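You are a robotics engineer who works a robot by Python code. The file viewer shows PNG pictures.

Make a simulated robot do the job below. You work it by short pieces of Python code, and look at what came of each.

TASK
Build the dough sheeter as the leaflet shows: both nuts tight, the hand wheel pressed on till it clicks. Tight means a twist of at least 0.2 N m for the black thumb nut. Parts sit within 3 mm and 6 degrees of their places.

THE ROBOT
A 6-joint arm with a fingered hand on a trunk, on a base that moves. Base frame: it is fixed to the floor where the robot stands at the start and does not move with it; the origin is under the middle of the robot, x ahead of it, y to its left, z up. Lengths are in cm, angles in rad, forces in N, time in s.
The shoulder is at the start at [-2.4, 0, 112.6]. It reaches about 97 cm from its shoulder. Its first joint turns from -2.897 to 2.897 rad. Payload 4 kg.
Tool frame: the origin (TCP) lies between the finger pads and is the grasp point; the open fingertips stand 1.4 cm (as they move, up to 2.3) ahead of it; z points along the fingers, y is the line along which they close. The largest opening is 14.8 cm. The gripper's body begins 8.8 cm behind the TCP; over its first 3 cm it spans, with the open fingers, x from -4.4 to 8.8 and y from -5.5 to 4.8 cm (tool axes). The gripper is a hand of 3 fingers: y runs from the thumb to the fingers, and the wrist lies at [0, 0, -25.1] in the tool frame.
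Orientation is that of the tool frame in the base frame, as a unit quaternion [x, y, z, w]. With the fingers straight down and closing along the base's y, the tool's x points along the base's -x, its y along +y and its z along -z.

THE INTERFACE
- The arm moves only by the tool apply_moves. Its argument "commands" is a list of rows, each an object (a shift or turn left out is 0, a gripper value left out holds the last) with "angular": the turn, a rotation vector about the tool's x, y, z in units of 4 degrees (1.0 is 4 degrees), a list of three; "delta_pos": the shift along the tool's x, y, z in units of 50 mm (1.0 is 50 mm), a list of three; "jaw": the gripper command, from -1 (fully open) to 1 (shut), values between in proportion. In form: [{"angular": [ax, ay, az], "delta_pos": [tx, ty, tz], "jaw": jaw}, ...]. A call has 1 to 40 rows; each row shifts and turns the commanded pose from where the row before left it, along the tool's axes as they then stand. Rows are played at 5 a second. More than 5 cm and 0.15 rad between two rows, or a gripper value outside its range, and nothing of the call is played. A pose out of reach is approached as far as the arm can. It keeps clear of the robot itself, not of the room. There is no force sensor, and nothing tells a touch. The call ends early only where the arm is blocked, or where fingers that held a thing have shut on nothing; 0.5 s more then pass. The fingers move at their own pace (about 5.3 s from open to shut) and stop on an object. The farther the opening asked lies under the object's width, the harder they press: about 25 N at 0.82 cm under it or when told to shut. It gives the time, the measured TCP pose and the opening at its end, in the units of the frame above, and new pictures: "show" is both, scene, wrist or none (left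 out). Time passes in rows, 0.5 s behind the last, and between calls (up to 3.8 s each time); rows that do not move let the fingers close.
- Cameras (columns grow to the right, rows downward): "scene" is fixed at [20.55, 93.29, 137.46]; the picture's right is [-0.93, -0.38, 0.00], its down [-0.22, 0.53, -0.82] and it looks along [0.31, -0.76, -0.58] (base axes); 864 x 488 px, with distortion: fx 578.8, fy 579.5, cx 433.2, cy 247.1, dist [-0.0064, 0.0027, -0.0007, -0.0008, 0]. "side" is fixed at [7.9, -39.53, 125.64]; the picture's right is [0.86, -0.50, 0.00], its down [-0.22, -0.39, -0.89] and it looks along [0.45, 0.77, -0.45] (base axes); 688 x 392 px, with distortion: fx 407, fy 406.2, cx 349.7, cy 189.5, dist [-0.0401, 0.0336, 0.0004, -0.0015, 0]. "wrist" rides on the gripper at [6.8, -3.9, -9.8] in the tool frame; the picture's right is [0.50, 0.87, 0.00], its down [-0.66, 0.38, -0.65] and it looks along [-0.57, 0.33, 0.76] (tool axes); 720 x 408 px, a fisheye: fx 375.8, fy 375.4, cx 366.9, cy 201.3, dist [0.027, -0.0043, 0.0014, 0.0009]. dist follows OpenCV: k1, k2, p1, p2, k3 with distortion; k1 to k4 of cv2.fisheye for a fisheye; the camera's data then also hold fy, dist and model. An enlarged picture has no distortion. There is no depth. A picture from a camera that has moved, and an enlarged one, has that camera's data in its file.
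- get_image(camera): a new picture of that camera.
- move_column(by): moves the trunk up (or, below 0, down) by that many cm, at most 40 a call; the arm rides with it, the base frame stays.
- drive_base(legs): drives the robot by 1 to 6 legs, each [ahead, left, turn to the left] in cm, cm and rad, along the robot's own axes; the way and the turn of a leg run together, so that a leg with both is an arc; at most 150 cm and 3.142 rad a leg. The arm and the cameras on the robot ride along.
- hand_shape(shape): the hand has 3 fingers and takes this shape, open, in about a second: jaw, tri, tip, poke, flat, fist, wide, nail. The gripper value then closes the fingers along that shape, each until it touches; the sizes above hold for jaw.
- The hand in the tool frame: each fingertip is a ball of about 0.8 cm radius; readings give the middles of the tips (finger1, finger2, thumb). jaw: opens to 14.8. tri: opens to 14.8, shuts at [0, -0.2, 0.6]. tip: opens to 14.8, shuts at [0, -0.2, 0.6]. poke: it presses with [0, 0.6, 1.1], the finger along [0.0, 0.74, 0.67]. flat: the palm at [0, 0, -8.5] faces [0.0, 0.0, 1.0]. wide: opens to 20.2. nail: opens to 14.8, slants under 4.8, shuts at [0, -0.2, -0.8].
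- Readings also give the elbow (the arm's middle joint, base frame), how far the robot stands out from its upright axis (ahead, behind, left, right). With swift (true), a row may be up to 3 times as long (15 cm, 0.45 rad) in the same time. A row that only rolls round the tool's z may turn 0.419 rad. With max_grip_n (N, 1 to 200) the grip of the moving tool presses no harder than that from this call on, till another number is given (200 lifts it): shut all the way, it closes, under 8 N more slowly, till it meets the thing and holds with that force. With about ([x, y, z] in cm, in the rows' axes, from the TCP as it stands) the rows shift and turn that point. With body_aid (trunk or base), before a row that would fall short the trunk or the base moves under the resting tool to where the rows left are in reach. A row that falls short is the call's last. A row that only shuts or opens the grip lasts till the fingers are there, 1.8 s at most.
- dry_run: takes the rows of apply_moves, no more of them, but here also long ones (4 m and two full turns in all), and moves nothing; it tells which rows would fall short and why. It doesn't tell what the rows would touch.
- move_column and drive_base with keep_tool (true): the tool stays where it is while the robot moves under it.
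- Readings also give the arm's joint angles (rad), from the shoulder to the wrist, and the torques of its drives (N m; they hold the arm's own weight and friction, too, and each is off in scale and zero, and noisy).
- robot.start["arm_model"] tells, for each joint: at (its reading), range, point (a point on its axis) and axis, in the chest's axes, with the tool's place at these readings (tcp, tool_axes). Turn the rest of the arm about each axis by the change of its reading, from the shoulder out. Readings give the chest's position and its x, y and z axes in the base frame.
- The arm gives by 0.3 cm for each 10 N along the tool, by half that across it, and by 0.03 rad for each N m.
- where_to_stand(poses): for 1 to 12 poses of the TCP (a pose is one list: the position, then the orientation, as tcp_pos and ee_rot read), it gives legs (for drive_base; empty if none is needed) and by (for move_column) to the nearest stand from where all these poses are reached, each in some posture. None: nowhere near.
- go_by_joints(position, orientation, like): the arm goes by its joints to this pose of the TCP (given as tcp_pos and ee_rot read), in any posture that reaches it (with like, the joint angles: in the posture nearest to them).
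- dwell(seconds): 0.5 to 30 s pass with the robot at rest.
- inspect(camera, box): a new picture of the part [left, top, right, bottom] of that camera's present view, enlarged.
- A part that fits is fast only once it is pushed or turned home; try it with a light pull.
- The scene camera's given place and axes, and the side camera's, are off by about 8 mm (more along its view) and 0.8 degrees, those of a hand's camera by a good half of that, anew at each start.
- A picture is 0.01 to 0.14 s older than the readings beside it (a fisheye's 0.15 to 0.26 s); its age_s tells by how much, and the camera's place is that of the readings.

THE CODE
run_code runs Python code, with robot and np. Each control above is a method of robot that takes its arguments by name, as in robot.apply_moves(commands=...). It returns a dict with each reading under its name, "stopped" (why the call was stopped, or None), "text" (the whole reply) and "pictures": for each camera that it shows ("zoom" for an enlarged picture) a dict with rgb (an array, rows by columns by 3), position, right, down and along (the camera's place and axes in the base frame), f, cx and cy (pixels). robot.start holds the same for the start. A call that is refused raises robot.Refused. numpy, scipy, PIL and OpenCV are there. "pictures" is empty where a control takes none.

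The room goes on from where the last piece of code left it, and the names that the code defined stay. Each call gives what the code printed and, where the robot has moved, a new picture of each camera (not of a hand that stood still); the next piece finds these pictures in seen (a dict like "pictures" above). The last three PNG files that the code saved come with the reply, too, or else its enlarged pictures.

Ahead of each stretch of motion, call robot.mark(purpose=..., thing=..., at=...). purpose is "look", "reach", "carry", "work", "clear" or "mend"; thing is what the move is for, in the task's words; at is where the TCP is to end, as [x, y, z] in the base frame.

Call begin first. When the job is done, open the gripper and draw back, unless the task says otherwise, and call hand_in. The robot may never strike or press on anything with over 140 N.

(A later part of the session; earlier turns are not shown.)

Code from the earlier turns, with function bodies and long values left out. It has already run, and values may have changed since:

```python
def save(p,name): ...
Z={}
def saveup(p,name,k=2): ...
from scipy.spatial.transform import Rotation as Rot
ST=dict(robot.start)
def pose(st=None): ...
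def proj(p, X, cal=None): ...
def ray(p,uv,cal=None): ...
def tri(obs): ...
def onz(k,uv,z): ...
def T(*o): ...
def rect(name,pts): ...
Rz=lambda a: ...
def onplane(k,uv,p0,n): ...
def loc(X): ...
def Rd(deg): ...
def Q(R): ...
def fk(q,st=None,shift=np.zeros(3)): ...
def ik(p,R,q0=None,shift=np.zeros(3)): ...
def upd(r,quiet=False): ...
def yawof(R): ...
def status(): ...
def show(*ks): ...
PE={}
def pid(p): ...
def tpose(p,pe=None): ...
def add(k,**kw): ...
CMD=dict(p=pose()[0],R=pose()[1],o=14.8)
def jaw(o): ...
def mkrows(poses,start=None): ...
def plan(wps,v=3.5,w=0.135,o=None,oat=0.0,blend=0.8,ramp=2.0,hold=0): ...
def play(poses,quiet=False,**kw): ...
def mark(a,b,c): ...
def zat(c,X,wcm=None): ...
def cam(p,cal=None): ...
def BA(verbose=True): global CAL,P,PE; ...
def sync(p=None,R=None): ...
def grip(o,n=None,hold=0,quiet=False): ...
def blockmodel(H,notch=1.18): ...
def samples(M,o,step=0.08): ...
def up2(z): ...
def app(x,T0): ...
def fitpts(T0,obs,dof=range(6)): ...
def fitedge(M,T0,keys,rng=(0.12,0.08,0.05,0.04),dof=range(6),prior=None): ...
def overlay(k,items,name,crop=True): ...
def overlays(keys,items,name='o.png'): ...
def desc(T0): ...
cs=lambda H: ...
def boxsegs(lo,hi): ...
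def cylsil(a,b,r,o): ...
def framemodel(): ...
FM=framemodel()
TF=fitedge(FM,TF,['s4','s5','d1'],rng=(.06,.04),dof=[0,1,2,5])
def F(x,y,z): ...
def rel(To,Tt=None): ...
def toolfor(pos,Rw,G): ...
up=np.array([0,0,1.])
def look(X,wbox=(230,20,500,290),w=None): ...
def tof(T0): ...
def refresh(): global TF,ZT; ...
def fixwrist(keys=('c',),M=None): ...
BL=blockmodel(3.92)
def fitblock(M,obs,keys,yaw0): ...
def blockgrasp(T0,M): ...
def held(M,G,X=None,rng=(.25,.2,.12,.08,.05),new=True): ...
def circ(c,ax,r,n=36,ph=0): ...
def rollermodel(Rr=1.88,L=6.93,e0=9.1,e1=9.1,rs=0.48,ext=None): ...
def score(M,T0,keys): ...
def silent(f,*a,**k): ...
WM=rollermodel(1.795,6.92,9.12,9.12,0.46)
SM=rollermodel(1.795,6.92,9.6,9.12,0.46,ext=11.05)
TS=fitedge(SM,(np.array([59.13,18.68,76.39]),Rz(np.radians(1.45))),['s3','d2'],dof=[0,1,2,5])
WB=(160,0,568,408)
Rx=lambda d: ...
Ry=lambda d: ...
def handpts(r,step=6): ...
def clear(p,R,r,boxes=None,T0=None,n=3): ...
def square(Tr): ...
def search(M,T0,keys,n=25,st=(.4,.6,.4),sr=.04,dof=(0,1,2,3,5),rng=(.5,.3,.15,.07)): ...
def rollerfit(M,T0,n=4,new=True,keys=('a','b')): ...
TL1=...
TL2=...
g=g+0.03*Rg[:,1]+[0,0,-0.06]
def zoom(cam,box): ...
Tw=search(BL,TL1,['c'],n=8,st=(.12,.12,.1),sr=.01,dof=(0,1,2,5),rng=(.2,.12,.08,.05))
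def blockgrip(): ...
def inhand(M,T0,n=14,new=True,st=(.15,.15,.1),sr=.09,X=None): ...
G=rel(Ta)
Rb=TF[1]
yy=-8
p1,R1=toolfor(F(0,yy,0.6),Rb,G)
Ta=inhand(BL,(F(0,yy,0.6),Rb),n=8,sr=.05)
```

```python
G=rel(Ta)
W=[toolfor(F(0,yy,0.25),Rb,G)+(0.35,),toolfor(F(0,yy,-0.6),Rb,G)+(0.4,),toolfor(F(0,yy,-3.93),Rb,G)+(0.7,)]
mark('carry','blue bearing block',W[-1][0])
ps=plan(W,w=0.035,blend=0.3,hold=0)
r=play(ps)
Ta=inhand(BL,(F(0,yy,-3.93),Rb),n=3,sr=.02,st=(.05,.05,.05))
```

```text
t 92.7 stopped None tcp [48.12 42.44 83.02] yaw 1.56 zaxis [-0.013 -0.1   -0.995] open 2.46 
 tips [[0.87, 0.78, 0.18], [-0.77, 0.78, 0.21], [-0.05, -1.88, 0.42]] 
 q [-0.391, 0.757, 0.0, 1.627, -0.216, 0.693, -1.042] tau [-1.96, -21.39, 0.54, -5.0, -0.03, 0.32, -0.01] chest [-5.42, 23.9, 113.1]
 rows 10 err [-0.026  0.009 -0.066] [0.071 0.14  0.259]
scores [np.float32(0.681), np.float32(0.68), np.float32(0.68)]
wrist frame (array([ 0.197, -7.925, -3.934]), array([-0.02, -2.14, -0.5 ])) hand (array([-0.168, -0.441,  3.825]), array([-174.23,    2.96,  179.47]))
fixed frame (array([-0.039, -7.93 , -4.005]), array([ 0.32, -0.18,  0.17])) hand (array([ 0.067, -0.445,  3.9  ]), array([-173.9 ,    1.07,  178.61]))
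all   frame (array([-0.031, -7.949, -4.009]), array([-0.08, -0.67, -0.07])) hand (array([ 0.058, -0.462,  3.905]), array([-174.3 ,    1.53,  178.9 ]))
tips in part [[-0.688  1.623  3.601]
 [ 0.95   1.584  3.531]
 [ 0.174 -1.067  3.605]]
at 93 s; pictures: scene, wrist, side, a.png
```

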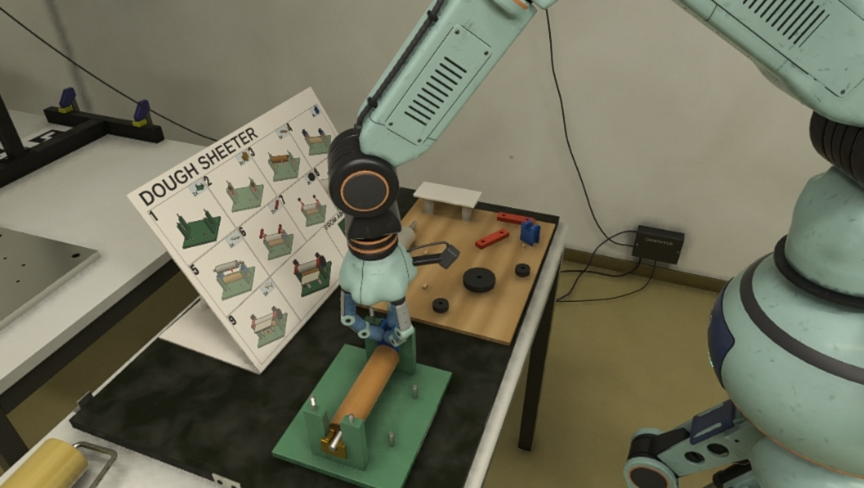

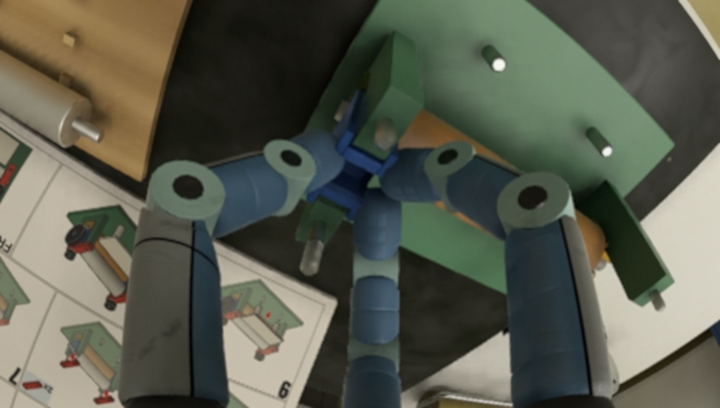

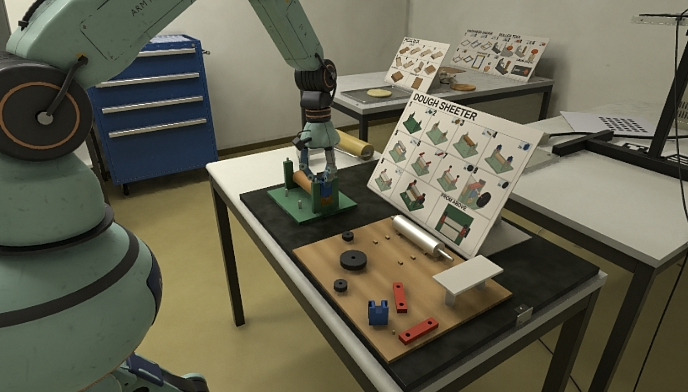

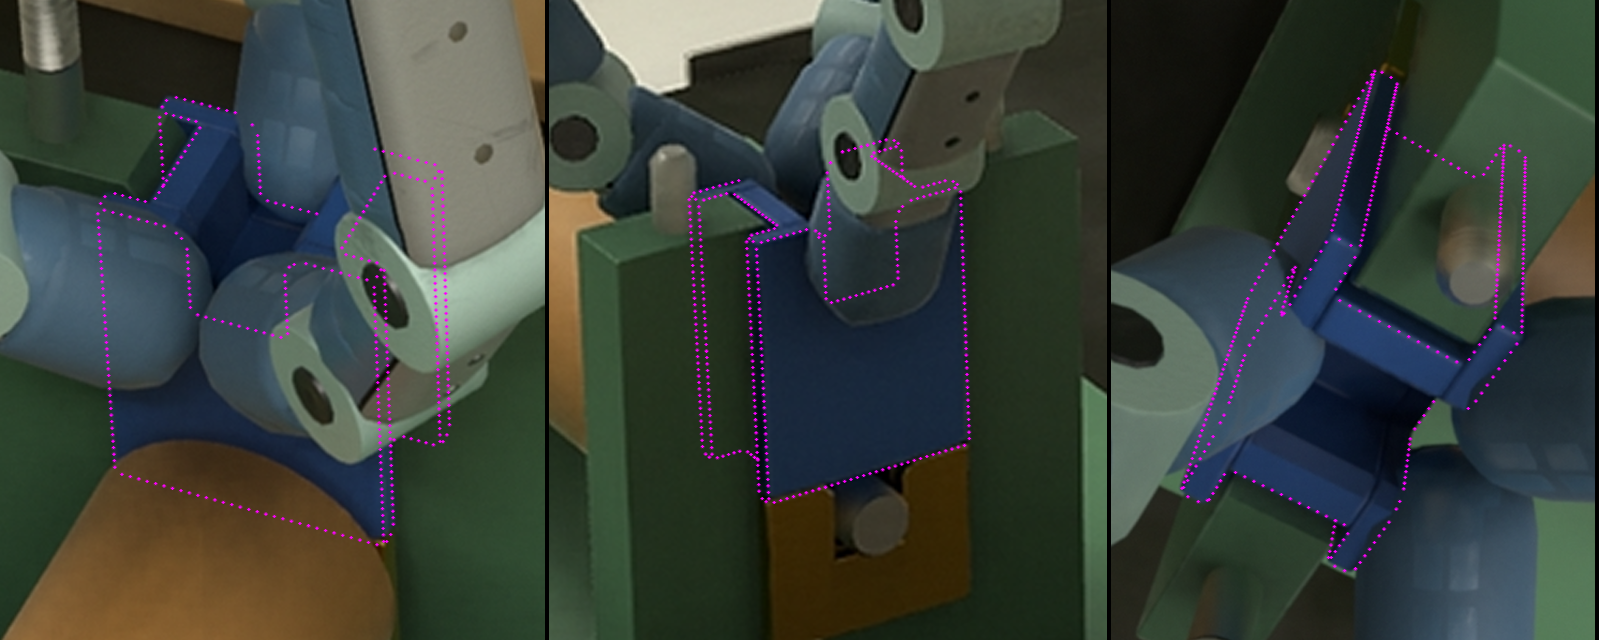

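```python
TL2b=(TL2[0],TL2[1]@Rz(np.pi))
g,Rg=blockgrasp(TL2b,BL); Rg=Rot.from_rotvec(-TL2b[1][:,0]*np.radians(3)).as_matrix()@Rg; g=g+0.05*Rg[:,1]+[0,0,-0.08]
mark('clear','blue bearing block',CMD['p']+5*up)
grip(3.7,quiet=True)
mark('reach','second blue bearing block',g)
a=np.r_[CMD['p'][:2],88.6]
r=play(plan([(a,None,2.0),(np.r_[g[0]+2,g[1]+8,87],Rg,4),(g+4*up,None),(g,None,1.3)],blend=0.6,o=3.4,oat=0.4,hold=1))
look(g); Tw=search(BL,TL2b,['c'],n=6,st=(.12,.12,.1),sr=.01,dof=(0,1,2,5),rng=(.2,.12,.08,.05)); print(desc(rel(Tw)),desc(rel(TL2b))); overlay('c',[(BL,Tw)],'a.png',crop=False)
saveup(zat('side',F(0,0,-4),26),'b.png',1.5)
```

```text
t 97.9 stopped None tcp [38.42  3.24 78.41] yaw -28.72 zaxis [-0.027 -0.042 -0.999] open 3.45 
 tips [[2.17, 1.21, 0.65], [-2.21, 1.28, 0.66], [0.03, -2.47, 0.55]] 
 q [0.429, 0.724, 0.0, 1.951, 0.01, 0.353, -1.51] tau [1.1, -19.98, -0.1, -3.84, -0.01, 0.0, 0.01] chest [-5.42, 23.9, 113.1]
 rows 20 err [ 0.01  -0.258  0.003] [ 0.195  0.128 -0.107]
scores [np.float32(0.871), np.float32(0.871), np.float32(0.871), np.float32(0.871), np.float32(0.871), np.float32(0.87)]
(array([-0.118, -0.536,  4.03 ]), array([-177.  ,    0.01,  179.89])) (array([-0.   , -0.508,  3.869]), array([-177.,    0., -180.]))
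at 98 s; pictures: scene, wrist, side, a.png, b.png
```

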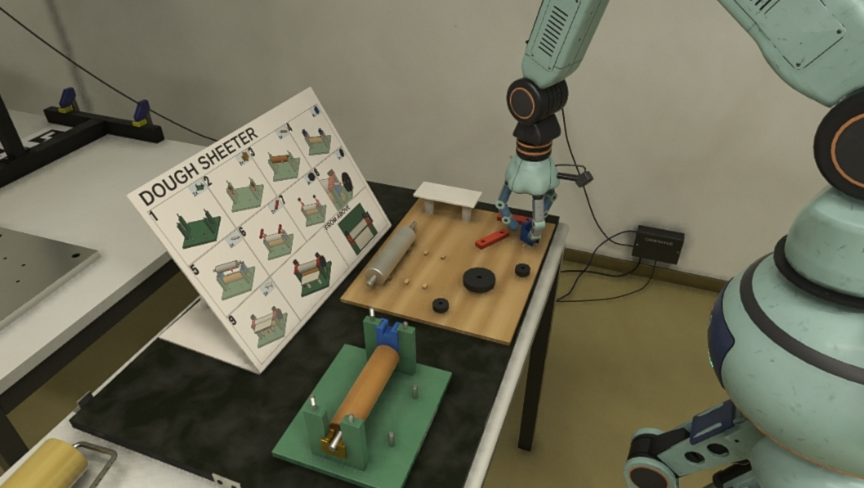

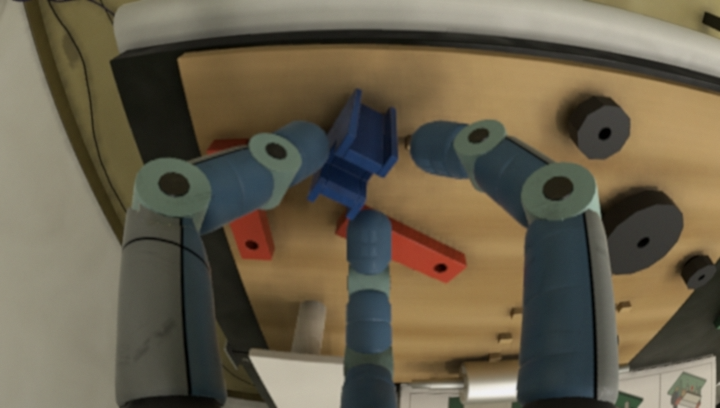

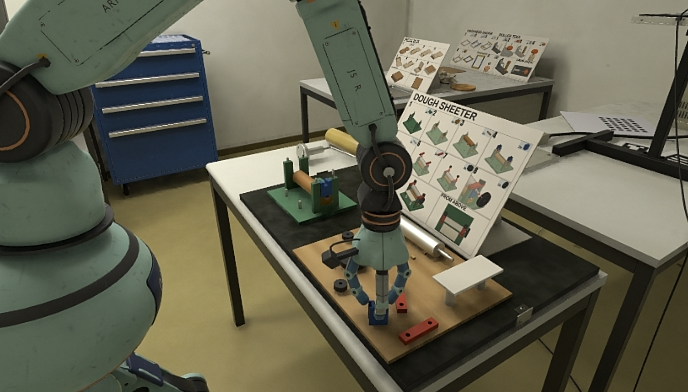

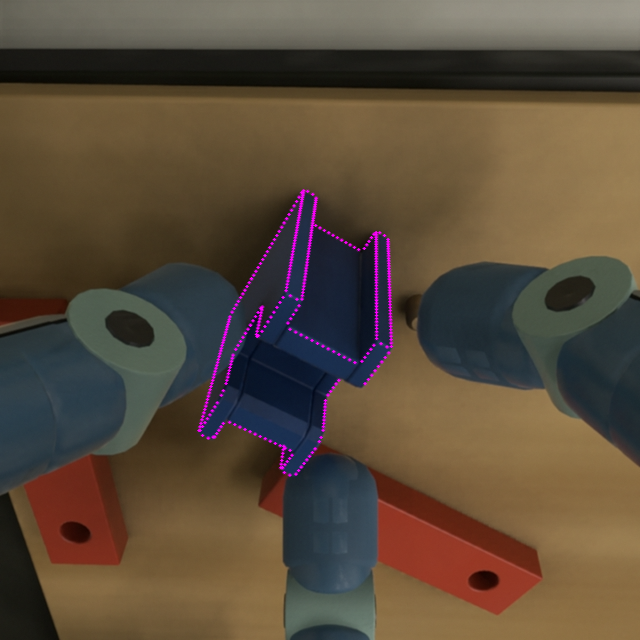

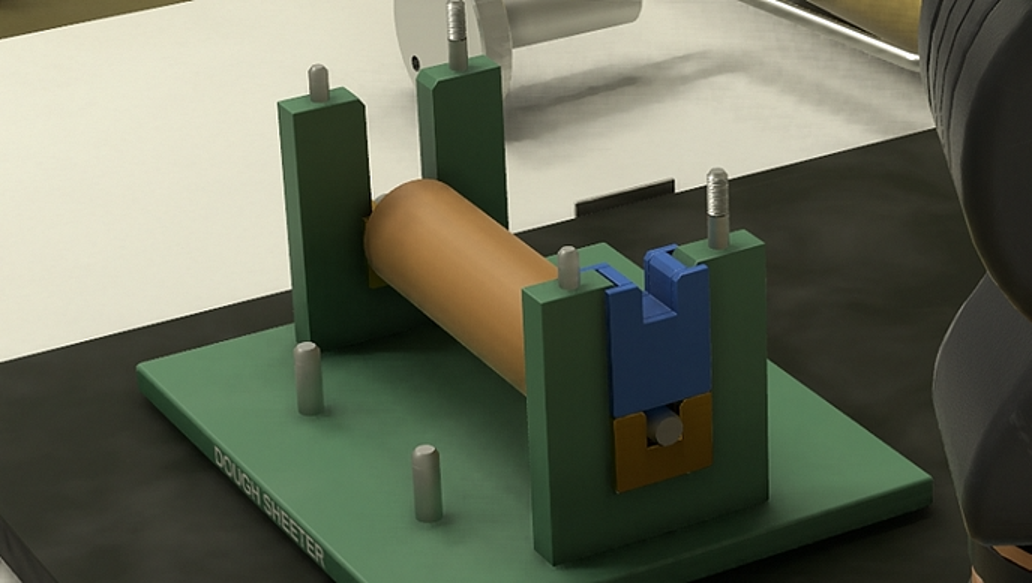

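```python
def blockgrip(d=(0,0,0)):
    q=CMD['p']+CMD['R']@np.array(d); R=CMD['R']
    play([(q,R,None),(q,R,2.42),(q,R,None),(q,R,None),(q,R,2.08)]+[(q,R,None)]*4,max_grip_n=10)
blockgrip((-0.09,-0.06,0.14)); Ta=inhand(BL,TL2b)
```

```text
t 100.3 stopped None tcp [38.49  3.44 78.35] yaw -28.72 zaxis [-0.027 -0.042 -0.999] open 2.29 
 tips [[0.96, 0.79, 0.27], [-1.26, 0.83, 0.39], [-0.02, -1.94, 0.54]] 
 q [0.429, 0.726, 0.0, 1.951, 0.009, 0.349, -1.508] tau [0.81, -19.51, 0.08, -3.56, 0.02, 0.16, -0.08] chest [-5.42, 23.9, 113.1]
 rows 9 err [0.033 0.044 0.08 ] [ 0.195  0.128 -0.107]
scores [np.float32(0.807), np.float32(0.807), np.float32(0.807), np.float32(0.807), np.float32(0.806), np.float32(0.549)]
wrist frame (array([-11.674, -46.051,  -8.628]), array([  4.5 ,  -0.99, -28.18])) hand (array([ 0.055, -0.312,  3.661]), array([-172.5 ,    1.15,  177.01]))
fixed frame (array([-11.742, -45.916,  -8.549]), array([  4.94,  -0.36, -27.94])) hand (array([ 0.183, -0.236,  3.578]), array([-172.06,    0.53,  176.74]))
all   frame (array([-11.741, -45.94 ,  -8.553]), array([  4.5 ,  -0.65, -28.07])) hand (array([ 0.169, -0.255,  3.583]), array([-172.5 ,    0.81,  176.88]))
tips in part [[-0.686  1.511  3.153]
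 [ 1.531  1.411  3.014]
 [ 0.14  -1.281  3.237]]
at 100 s; pictures: scene, wrist, side, a.png
```

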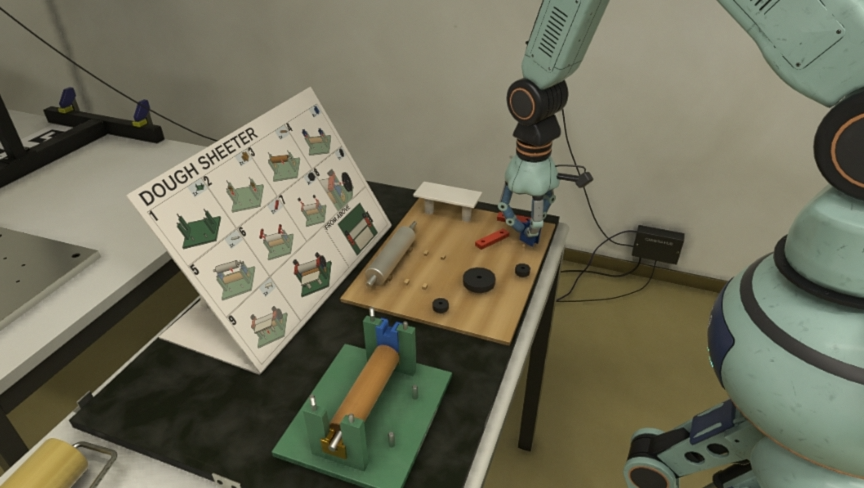

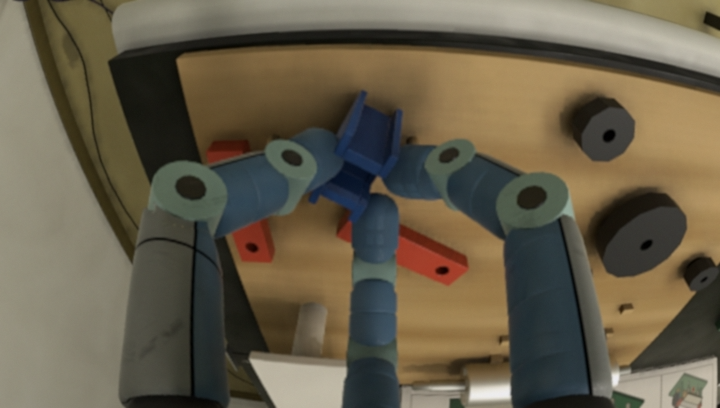

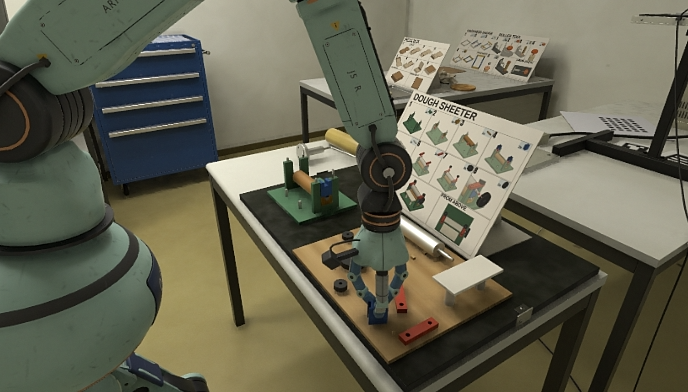

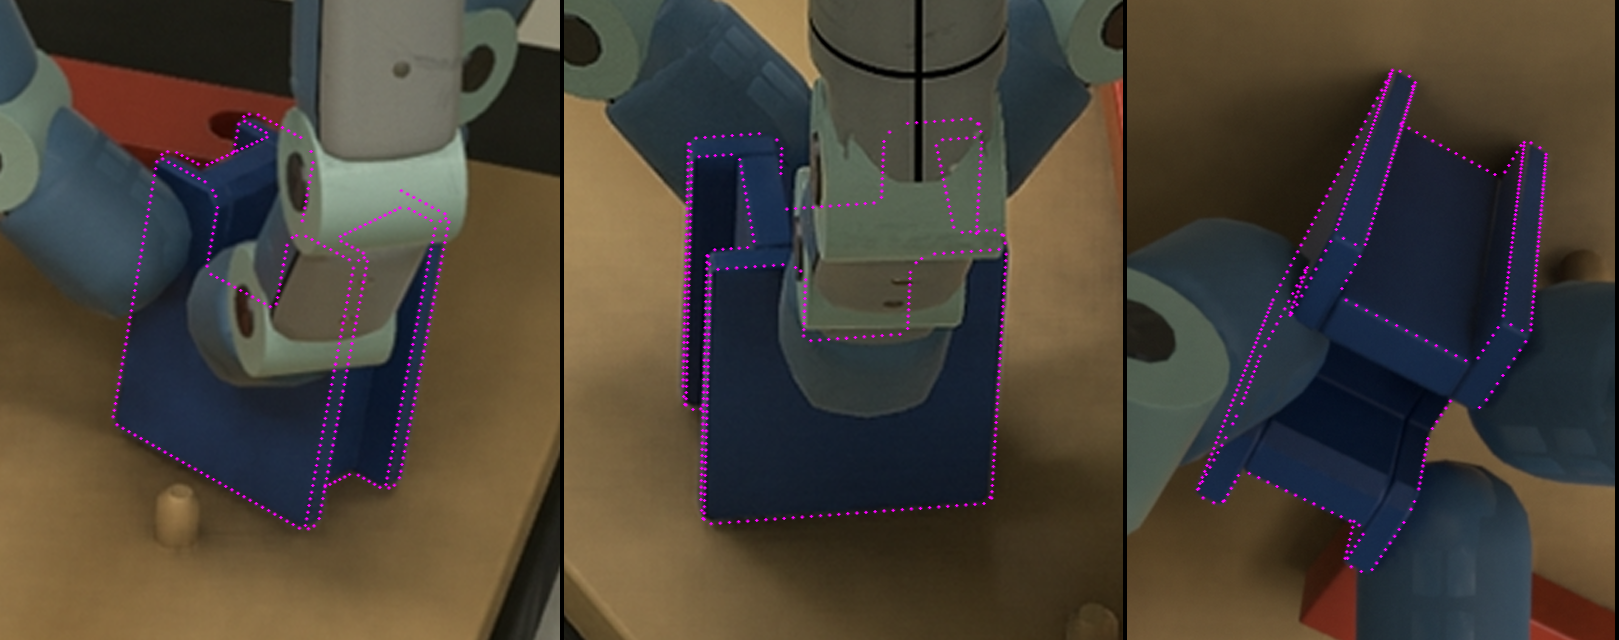

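```python
G=rel(Ta); G=(G[0]+[-.08,-.05,.05],G[1]); yy=8.04
p1,R1=toolfor(F(0,yy,0.6),Rb,G)
mark('carry','second blue bearing block',p1)
r=play(plan([(CMD['p']+[0,0,2.5],None,1.5),(np.r_[43,28,p1[2]+3.2],None,4),(p1+2.7*up,R1,4),(p1,None,1.2)],blend=0.6,hold=2))
Ta=inhand(BL,(F(0,yy,0.6),Rb),n=8,sr=.05)
print('roller',desc(tof(fitedge(WM,(F(0.05,0.1,-4.72),TF[1]),['a','b'],dof=[0,1,2]))))
```

```text
t 105.1 stopped None tcp [47.25 58.37 87.47] yaw -0.27 zaxis [-0.01  -0.132 -0.991] open 2.1 
 tips [[1.31, 0.9, 0.49], [-1.47, 1.02, 0.48], [-0.03, -2.0, 0.65]] 
 q [-0.654, 0.862, 0.0, 1.272, -0.213, 1.0, -0.792] tau [-2.06, -23.91, 0.27, -6.3, -0.08, 0.19, -0.07] chest [-5.41, 23.9, 113.1]
 rows 23 err [-0.23   0.044  0.051] [-0.035  0.159  0.318]
scores [np.float32(0.871), np.float32(0.871), np.float32(0.871), np.float32(0.871), np.float32(0.534), np.float32(0.531)]
wrist frame (array([0.055, 7.816, 0.423]), array([-4.1 , -0.46, -1.55])) hand (array([ 0.02 , -0.5  ,  3.837]), array([-176.59,    1.07,  178.48]))
fixed frame (array([-0.153,  7.836,  0.389]), array([-4.85,  0.45, -1.4 ])) hand (array([ 0.229, -0.488,  3.871]), array([-177.33,    0.19,  178.21]))
all   frame (array([-0.27 ,  7.836,  0.393]), array([-4.54,  0.34, -1.  ])) hand (array([ 0.345, -0.495,  3.869]), array([-177.03,    0.35,  177.82]))
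tips in part [[-0.89   1.604  3.306]
 [ 1.892  1.618  3.298]
 [ 0.338 -1.35   3.292]]
 edge n [268, 205] med 0.61
roller (array([ 0.022,  0.073, -4.7  ]), array([0., 0., 0.]))
at 105 s; pictures: scene, wrist, side, a.png
```

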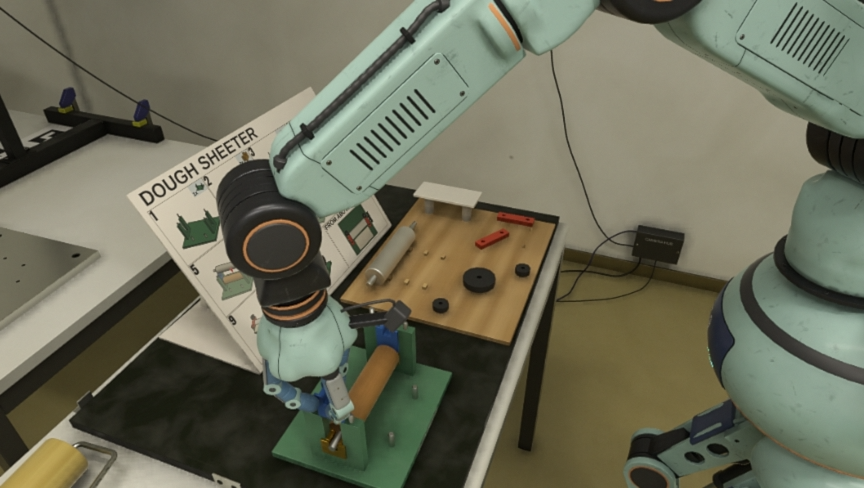

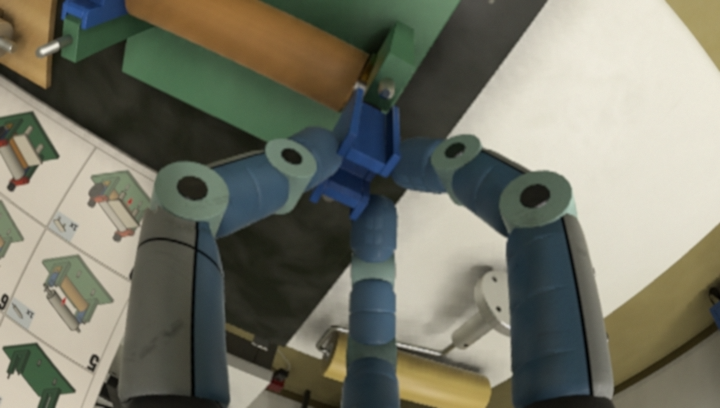

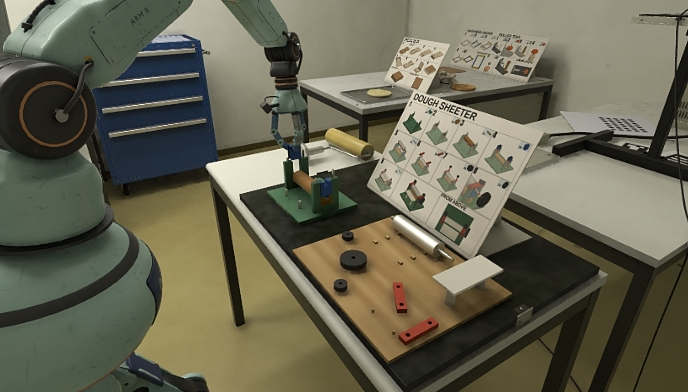

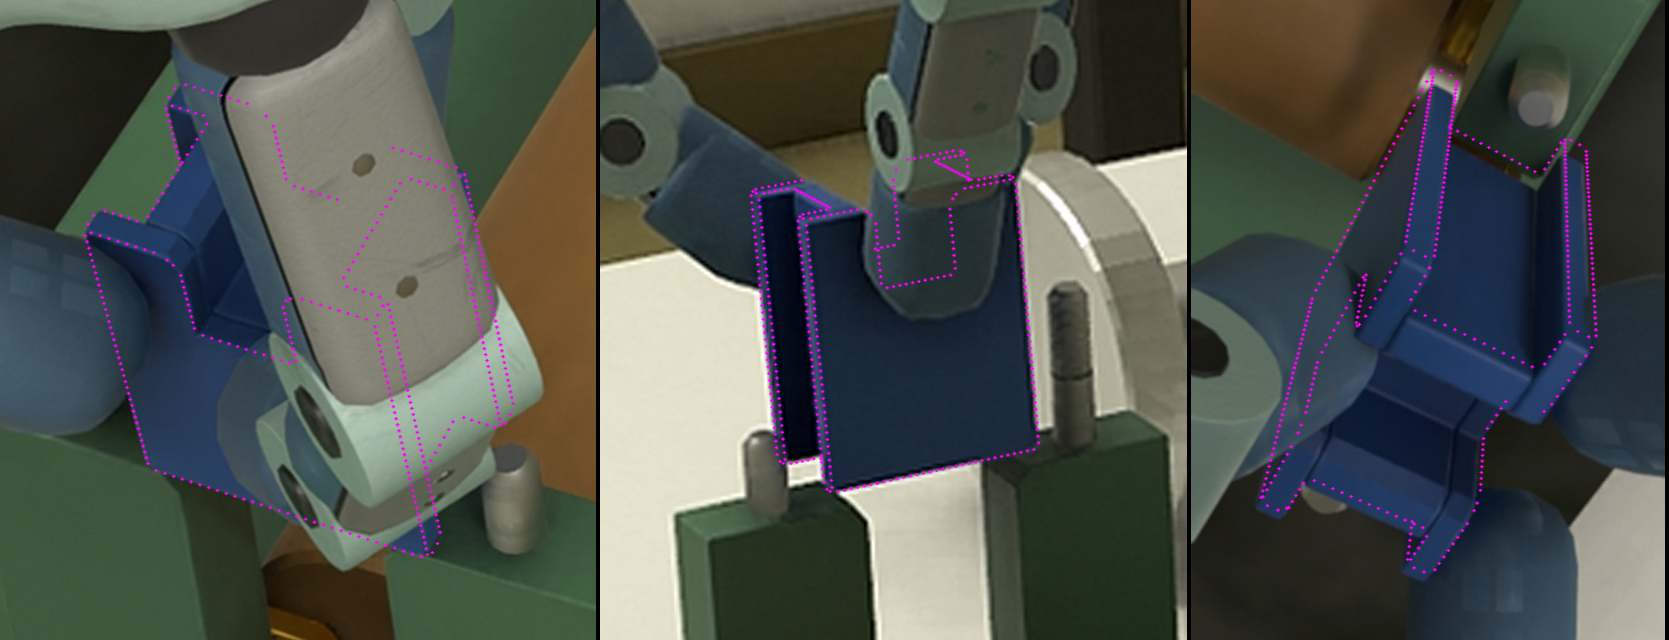

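```python
Tf=search(BL,Ta,['a','b'],n=8,st=(.08,.08,.05),sr=.015,dof=range(6),rng=(.12,.08,.05,.04)); print(desc(tof(Tf)))
G=rel(Tf)
W=[toolfor(F(0,8.0,0.2),Rb,G)+(0.35,)]
mark('carry','second blue bearing block',W[-1][0])
r=play(plan(W,w=0.04,hold=1))
Ta=inhand(BL,(F(0,8,0.2),Rb),n=6,sr=.04)
```

```text
scores [np.float32(1.013), np.float32(1.012), np.float32(1.012), np.float32(1.011), np.float32(1.01), np.float32(1.01)]
(array([-0.261,  7.836,  0.38 ]), array([-4.65, -0.08, -1.08]))
t 106.5 stopped None tcp [47.48 58.17 87.16] yaw 0.66 zaxis [-0.016 -0.054 -0.998] open 2.11 
 tips [[1.31, 0.9, 0.49], [-1.47, 1.02, 0.48], [-0.03, -2.0, 0.65]] 
 q [-0.621, 0.836, 0.0, 1.323, -0.138, 0.923, -0.881] tau [-2.14, -23.1, -0.16, -6.37, 0.01, 0.18, -0.06] chest [-5.42, 23.9, 113.1]
 rows 6 err [-0.253 -0.029 -0.146] [-0.207  0.286  0.125]
scores [np.float32(0.862), np.float32(0.862), np.float32(0.862), np.float32(0.862), np.float32(0.62), np.float32(0.486)]
wrist frame (array([0.34 , 7.992, 0.231]), array([ 0.46, -0.67, -0.36])) hand (array([-0.004, -0.49 ,  3.847]), array([-176.67,    1.4 ,  178.35]))
fixed frame (array([0.017, 7.923, 0.14 ]), array([-0.36,  0.37, -0.21])) hand (array([ 0.316, -0.565,  3.945]), array([-177.5 ,    0.37,  178.15]))
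all   frame (array([0.024, 7.945, 0.139]), array([ 0.14,  0.12, -0.19])) hand (array([ 0.31 , -0.543,  3.945]), array([-177.  ,    0.62,  178.14]))
tips in part [[-0.915  1.654  3.383]
 [ 1.867  1.683  3.361]
 [ 0.328 -1.293  3.364]]
at 107 s; pictures: scene, wrist, side, a.png
```

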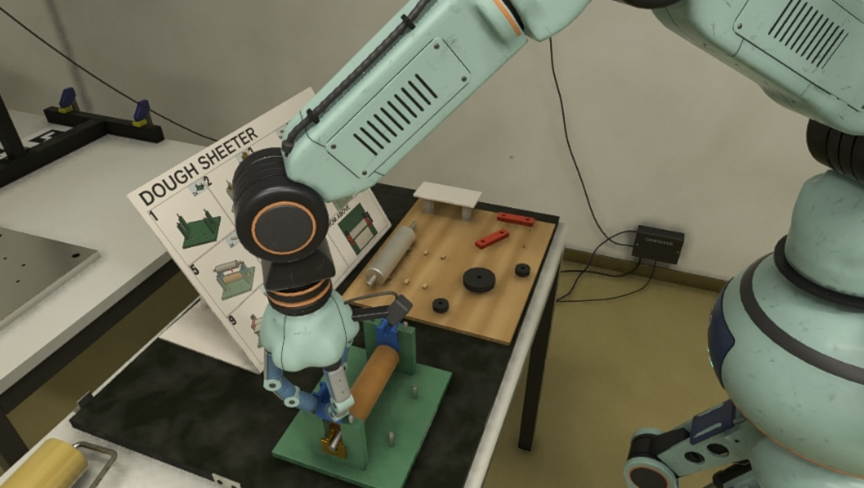

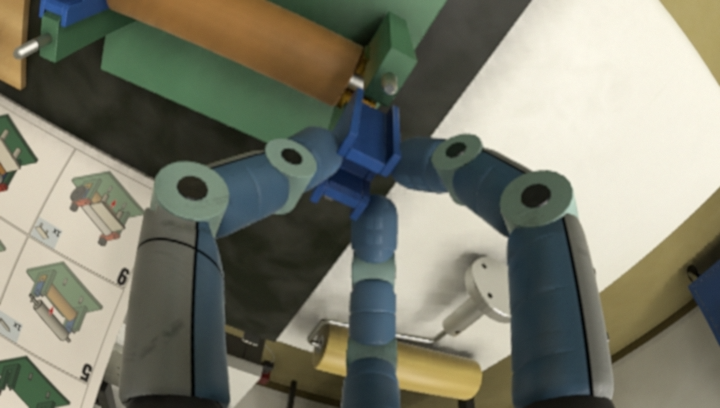

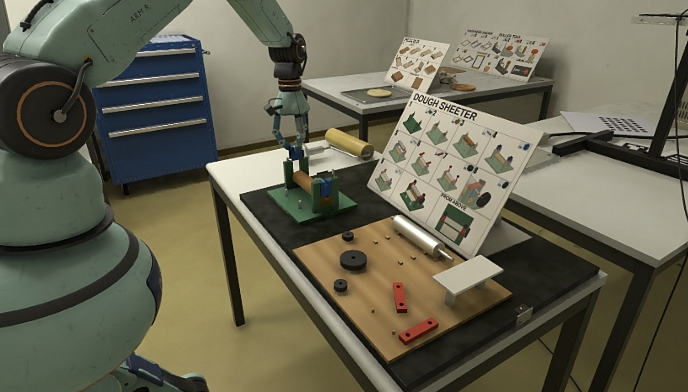

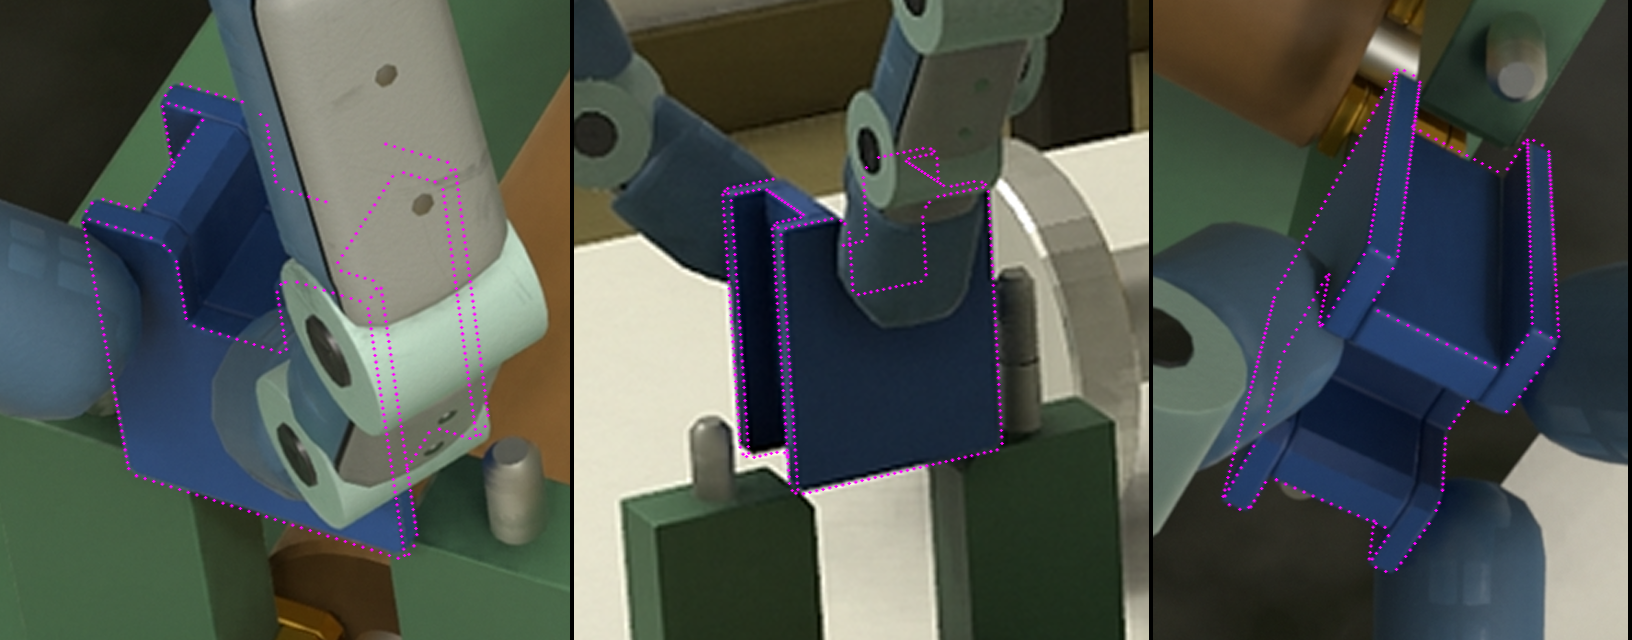

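```python
G=rel(Ta)
W=[toolfor(F(0,8.0,0.08),Rb,G)+(0.15,),toolfor(F(0,8.01,-0.6),Rb,G)+(0.4,),toolfor(F(0,8.05,-2.6),Rb,G)+(0.7,),toolfor(F(0,8.05,-3.92),Rb,G)+(0.6,)]
mark('carry','second blue bearing block',W[-1][0])
r=play(plan(W,w=0.035,blend=0.3,hold=0))
Ta=inhand(BL,(F(0,8.05,-3.93),Rb),n=3,sr=.02,st=(.15,.05,.05))
```

```text
t 109.0 stopped None tcp [47.48 58.21 83.16] yaw 0.67 zaxis [-0.01  -0.05  -0.999] open 2.18 
 tips [[1.16, 0.97, 0.5], [-1.3, 1.06, 0.56], [-0.03, -2.0, 0.65]] 
 q [-0.618, 0.906, 0.0, 1.318, -0.15, 0.853, -0.869] tau [-1.64, -24.26, 0.2, -6.91, -0.22, -0.31, -0.05] chest [-5.43, 23.9, 113.1]
 rows 10 err [-0.214 -0.103 -0.086] [ 0.16   0.072 -0.06 ]
scores [np.float32(0.663), np.float32(0.663), np.float32(0.54)]
wrist frame (array([ 0.173,  7.958, -3.698]), array([-1.23, -0.24, -0.15])) hand (array([ 0.136, -0.641,  3.726]), array([-178.22,    0.85,  178.31]))
fixed frame (array([ 0.173,  8.194, -3.576]), array([-1.12, -0.38, -0.34])) hand (array([ 0.145, -0.412,  3.592]), array([-178.11,    0.98,  178.5 ]))
all   frame (array([ 0.168,  8.192, -3.572]), array([-1.15, -0.3 , -0.19])) hand (array([ 0.15 , -0.414,  3.588]), array([-178.15,    0.91,  178.35]))
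tips in part [[-0.92   1.512  3.056]
 [ 1.54   1.528  2.956]
 [ 0.181 -1.495  2.985]]
at 109 s; pictures: scene, wrist, side, a.png
```

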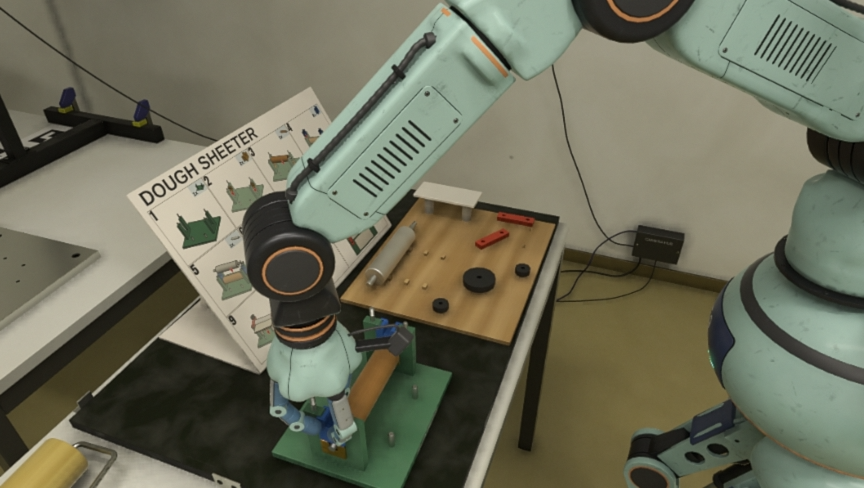

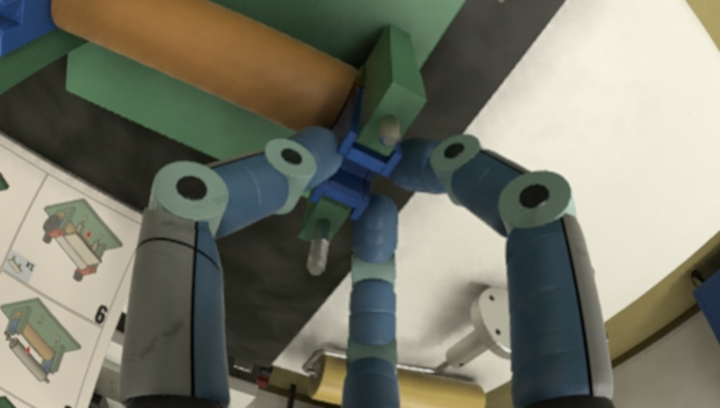

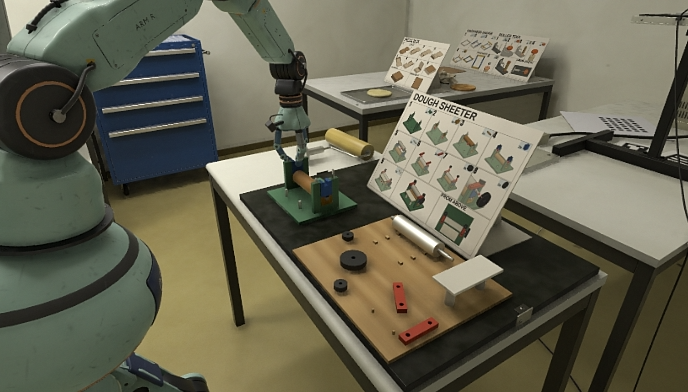

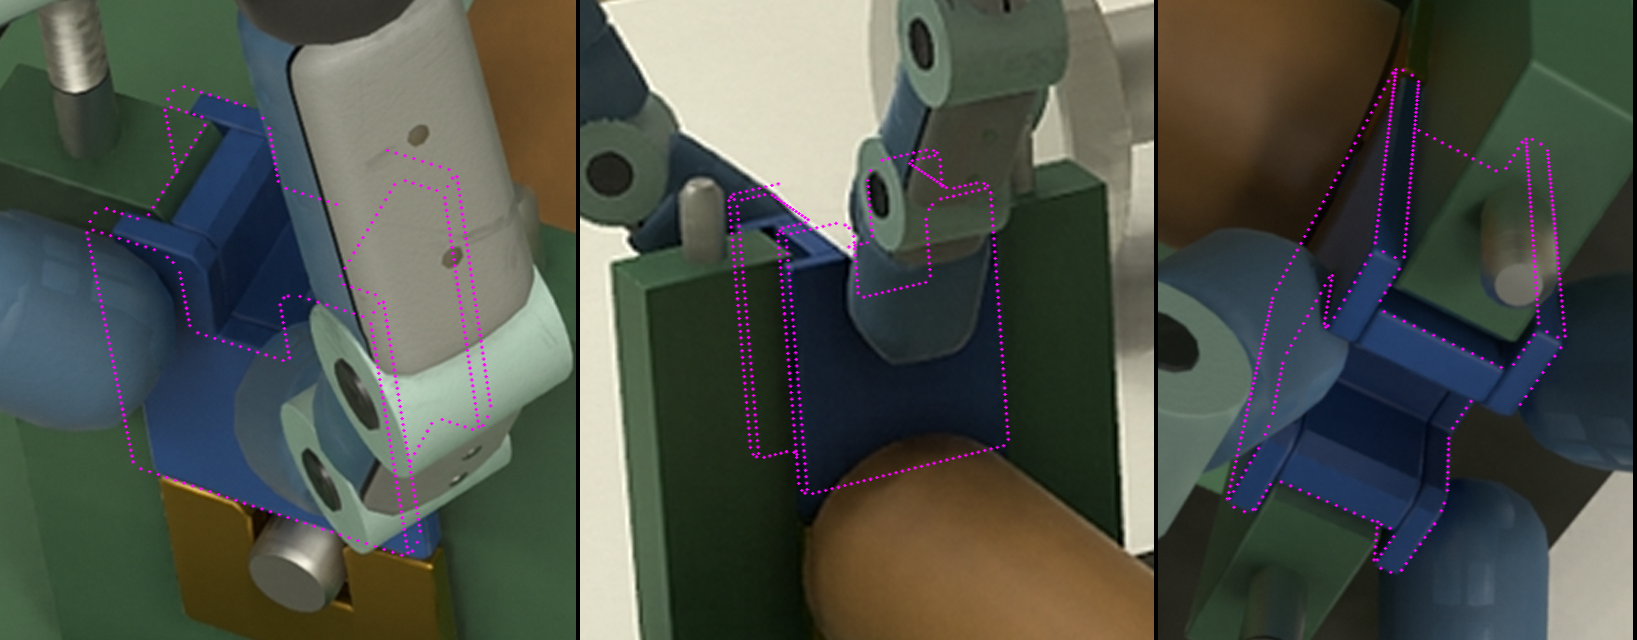

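```python
mark('clear','second blue bearing block',CMD['p']+5*up)
grip(3.7,quiet=True)
CMD['p']=CMD['p']+[-0.15,-0.03,-0.02]
Rg=Rd(1.5-90); g=TS[0]+1.15*Rg[:,1]+[0,-0.08,0.25]
mark('reach','steel roller',g)
a=np.r_[CMD['p'][:2],88.8]
r=play(plan([(a,None,2.0),(np.r_[53,36,88.8],Rd(-65),4),(g+6*up,Rg,4),(g+2.5*up,None,2.5),(g,None,1.3)],blend=0.6,o=7.0,oat=0.15,hold=1))
look(g,w=27,wbox=WB); Tw=search(SM,TS,['c'],n=5,st=(.15,.15,.1),sr=.005,dof=(0,1,2),rng=(.3,.2,.1,.05)); print(desc(rel(Tw)),desc(rel(TS))); overlay('c',[(SM,Tw)],'a.png',crop=False)
Z['fa']=zat('scene',F(0,0,-3),30); Z['fb']=zat('side',F(0,0,-3),26); saveup(Z['fa'],'b.png',1.5)
print('frame',desc(fitedge(FM,TF,['fa','fb'],rng=(.15,.08,.05),dof=[0,1,2,5])))
for y in(-8,8): print(desc(tof(fitedge(BL,(F(0,y,-3.97),TF[1]),['fa','fb'],dof=[0,1,2,5]))))
```

```text
t 114.6 stopped None tcp [60.6 18.8 76.6] yaw -88.22 zaxis [-0.001  0.001 -1.   ] open 7.01 
 tips [[3.7, 2.09, 0.57], [-3.73, 2.16, 0.53], [0.0, -4.26, 0.64]] 
 q [0.079, 1.049, 0.0, 1.176, 0.017, 0.787, -0.126] tau [0.19, -25.15, 0.08, -5.67, 0.03, -0.03, 0.0] chest [-5.41, 23.9, 113.1]
 rows 23 err [ 0.335  0.164 -0.053] [0.08  0.082 0.283]
scores [np.float32(0.726), np.float32(0.726), np.float32(0.726), np.float32(0.726), np.float32(0.509)]
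(array([-0.078, -1.347,  0.267]), array([180.  ,   0.  ,  89.98])) (array([ 0.08 , -1.148,  0.25 ]), array([180.  ,   0.  ,  89.98]))
 edge n [873, 1046] med 0.5
frame (array([47.731, 49.52 , 83.258]), array([0.  , 0.  , 2.59]))
 edge n [346, 374] med 0.5
(array([-0.038, -7.934, -4.02 ]), array([ 0.  ,  0.  , -0.34]))
 edge n [398, 316] med 0.49
(array([ 0.063,  8.009, -4.008]), array([0.  , 0.  , 0.17]))
at 115 s; pictures: scene, wrist, side, a.png, b.png
```

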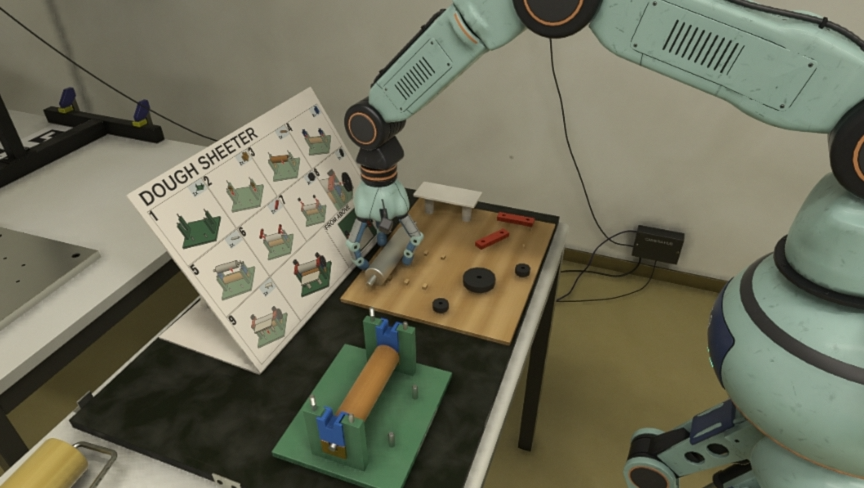

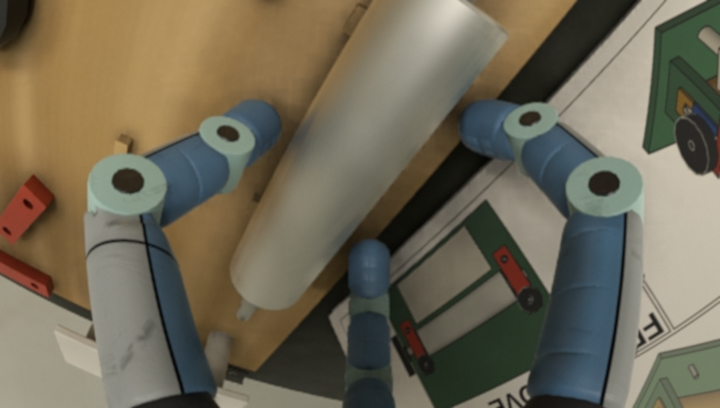

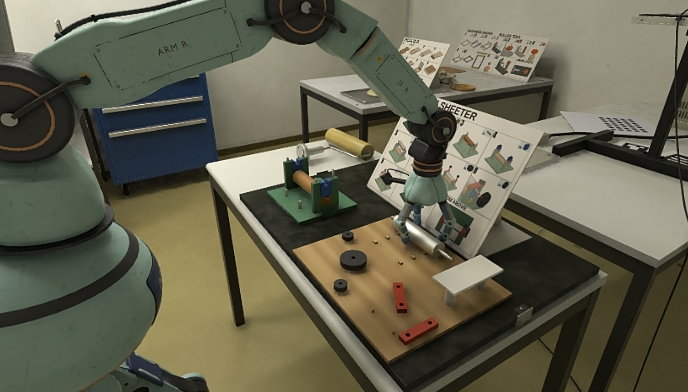

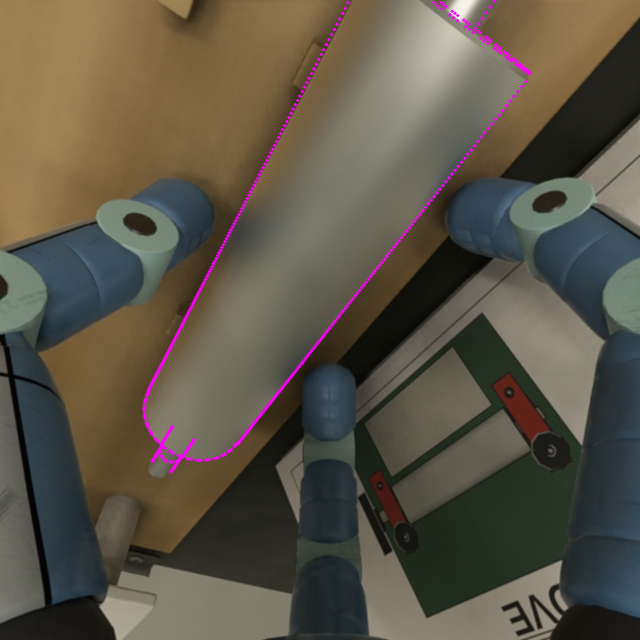

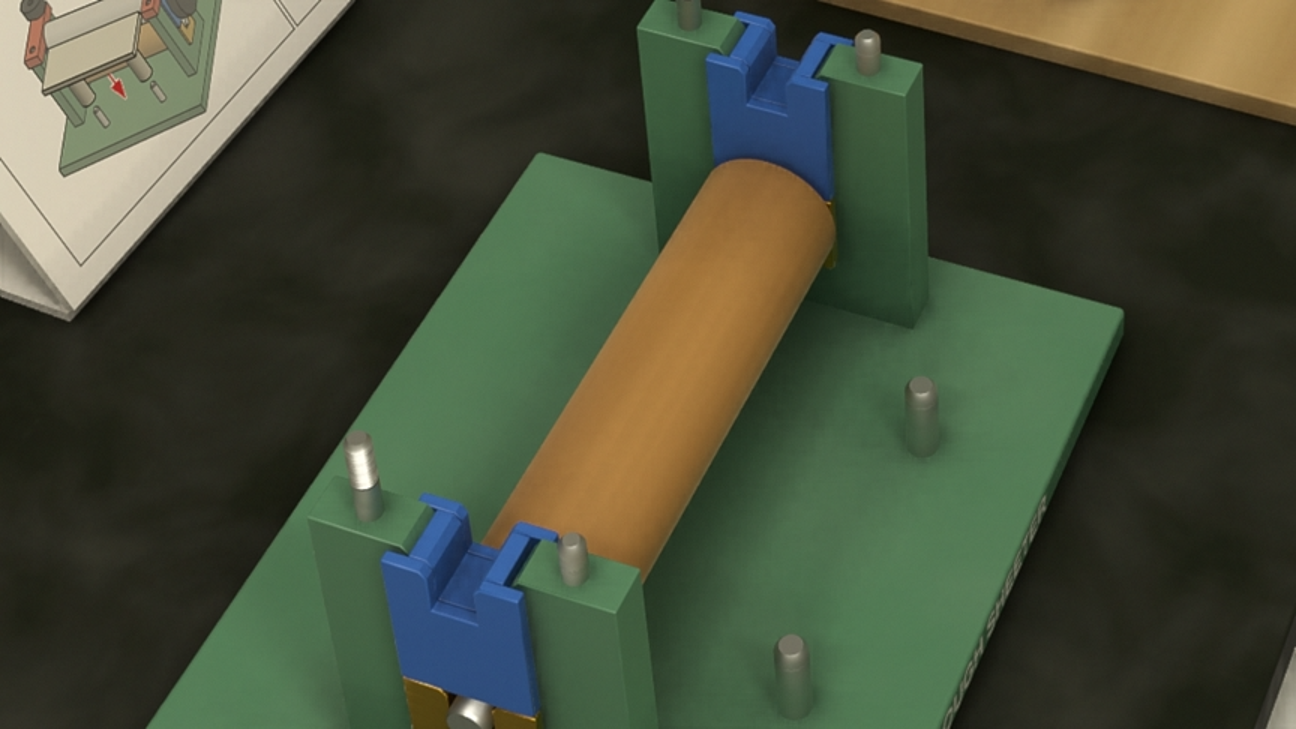

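```python
CMD['p']=CMD['p']+[0.16,0.06,0.02]
q=CMD['p']+[-0.15,0,0]
play([(q,CMD['R'],0)]+[(q,CMD['R'],None)]*12,max_grip_n=22)
Tr=rollerfit(SM,TS,n=8); G=rel(Tr); print('tips in part',(np.array(ST['fingertips'])-G[0])@G[1])
```

```text
t 118.4 stopped None tcp [60.4  18.72 76.52] yaw -88.06 zaxis [ 0.001  0.001 -1.   ] open 3.17 
 tips [[0.73, 0.53, 0.42], [-0.37, 0.62, 0.44], [-0.01, -3.61, 0.58]] 
 q [0.08, 1.042, 0.0, 1.19, 0.017, 0.778, -0.129] tau [0.08, -27.5, 0.17, -7.69, 0.05, 0.24, -0.08] chest [-5.39, 23.9, 113.1]
 rows 13 err [ 0.125  0.024 -0.153] [ 0.082 -0.08   0.445]
scores [np.float32(1.17), np.float32(1.169), np.float32(1.167), np.float32(0.806), np.float32(0.754), np.float32(0.54)]
 edge n [454, 583] med 0.52
frame (array([  9.546, -31.156,  -6.248]), array([2.44, 0.  , 2.57])) hand (array([ 0.176, -1.585, -0.336]), array([-177.56,    0.  ,   86.31]))
tips in part [[ 2.146  0.384 -0.773]
 [ 2.165 -0.719 -0.747]
 [-2.033 -0.094 -0.913]]
at 118 s; pictures: scene, wrist, side, a.png
```

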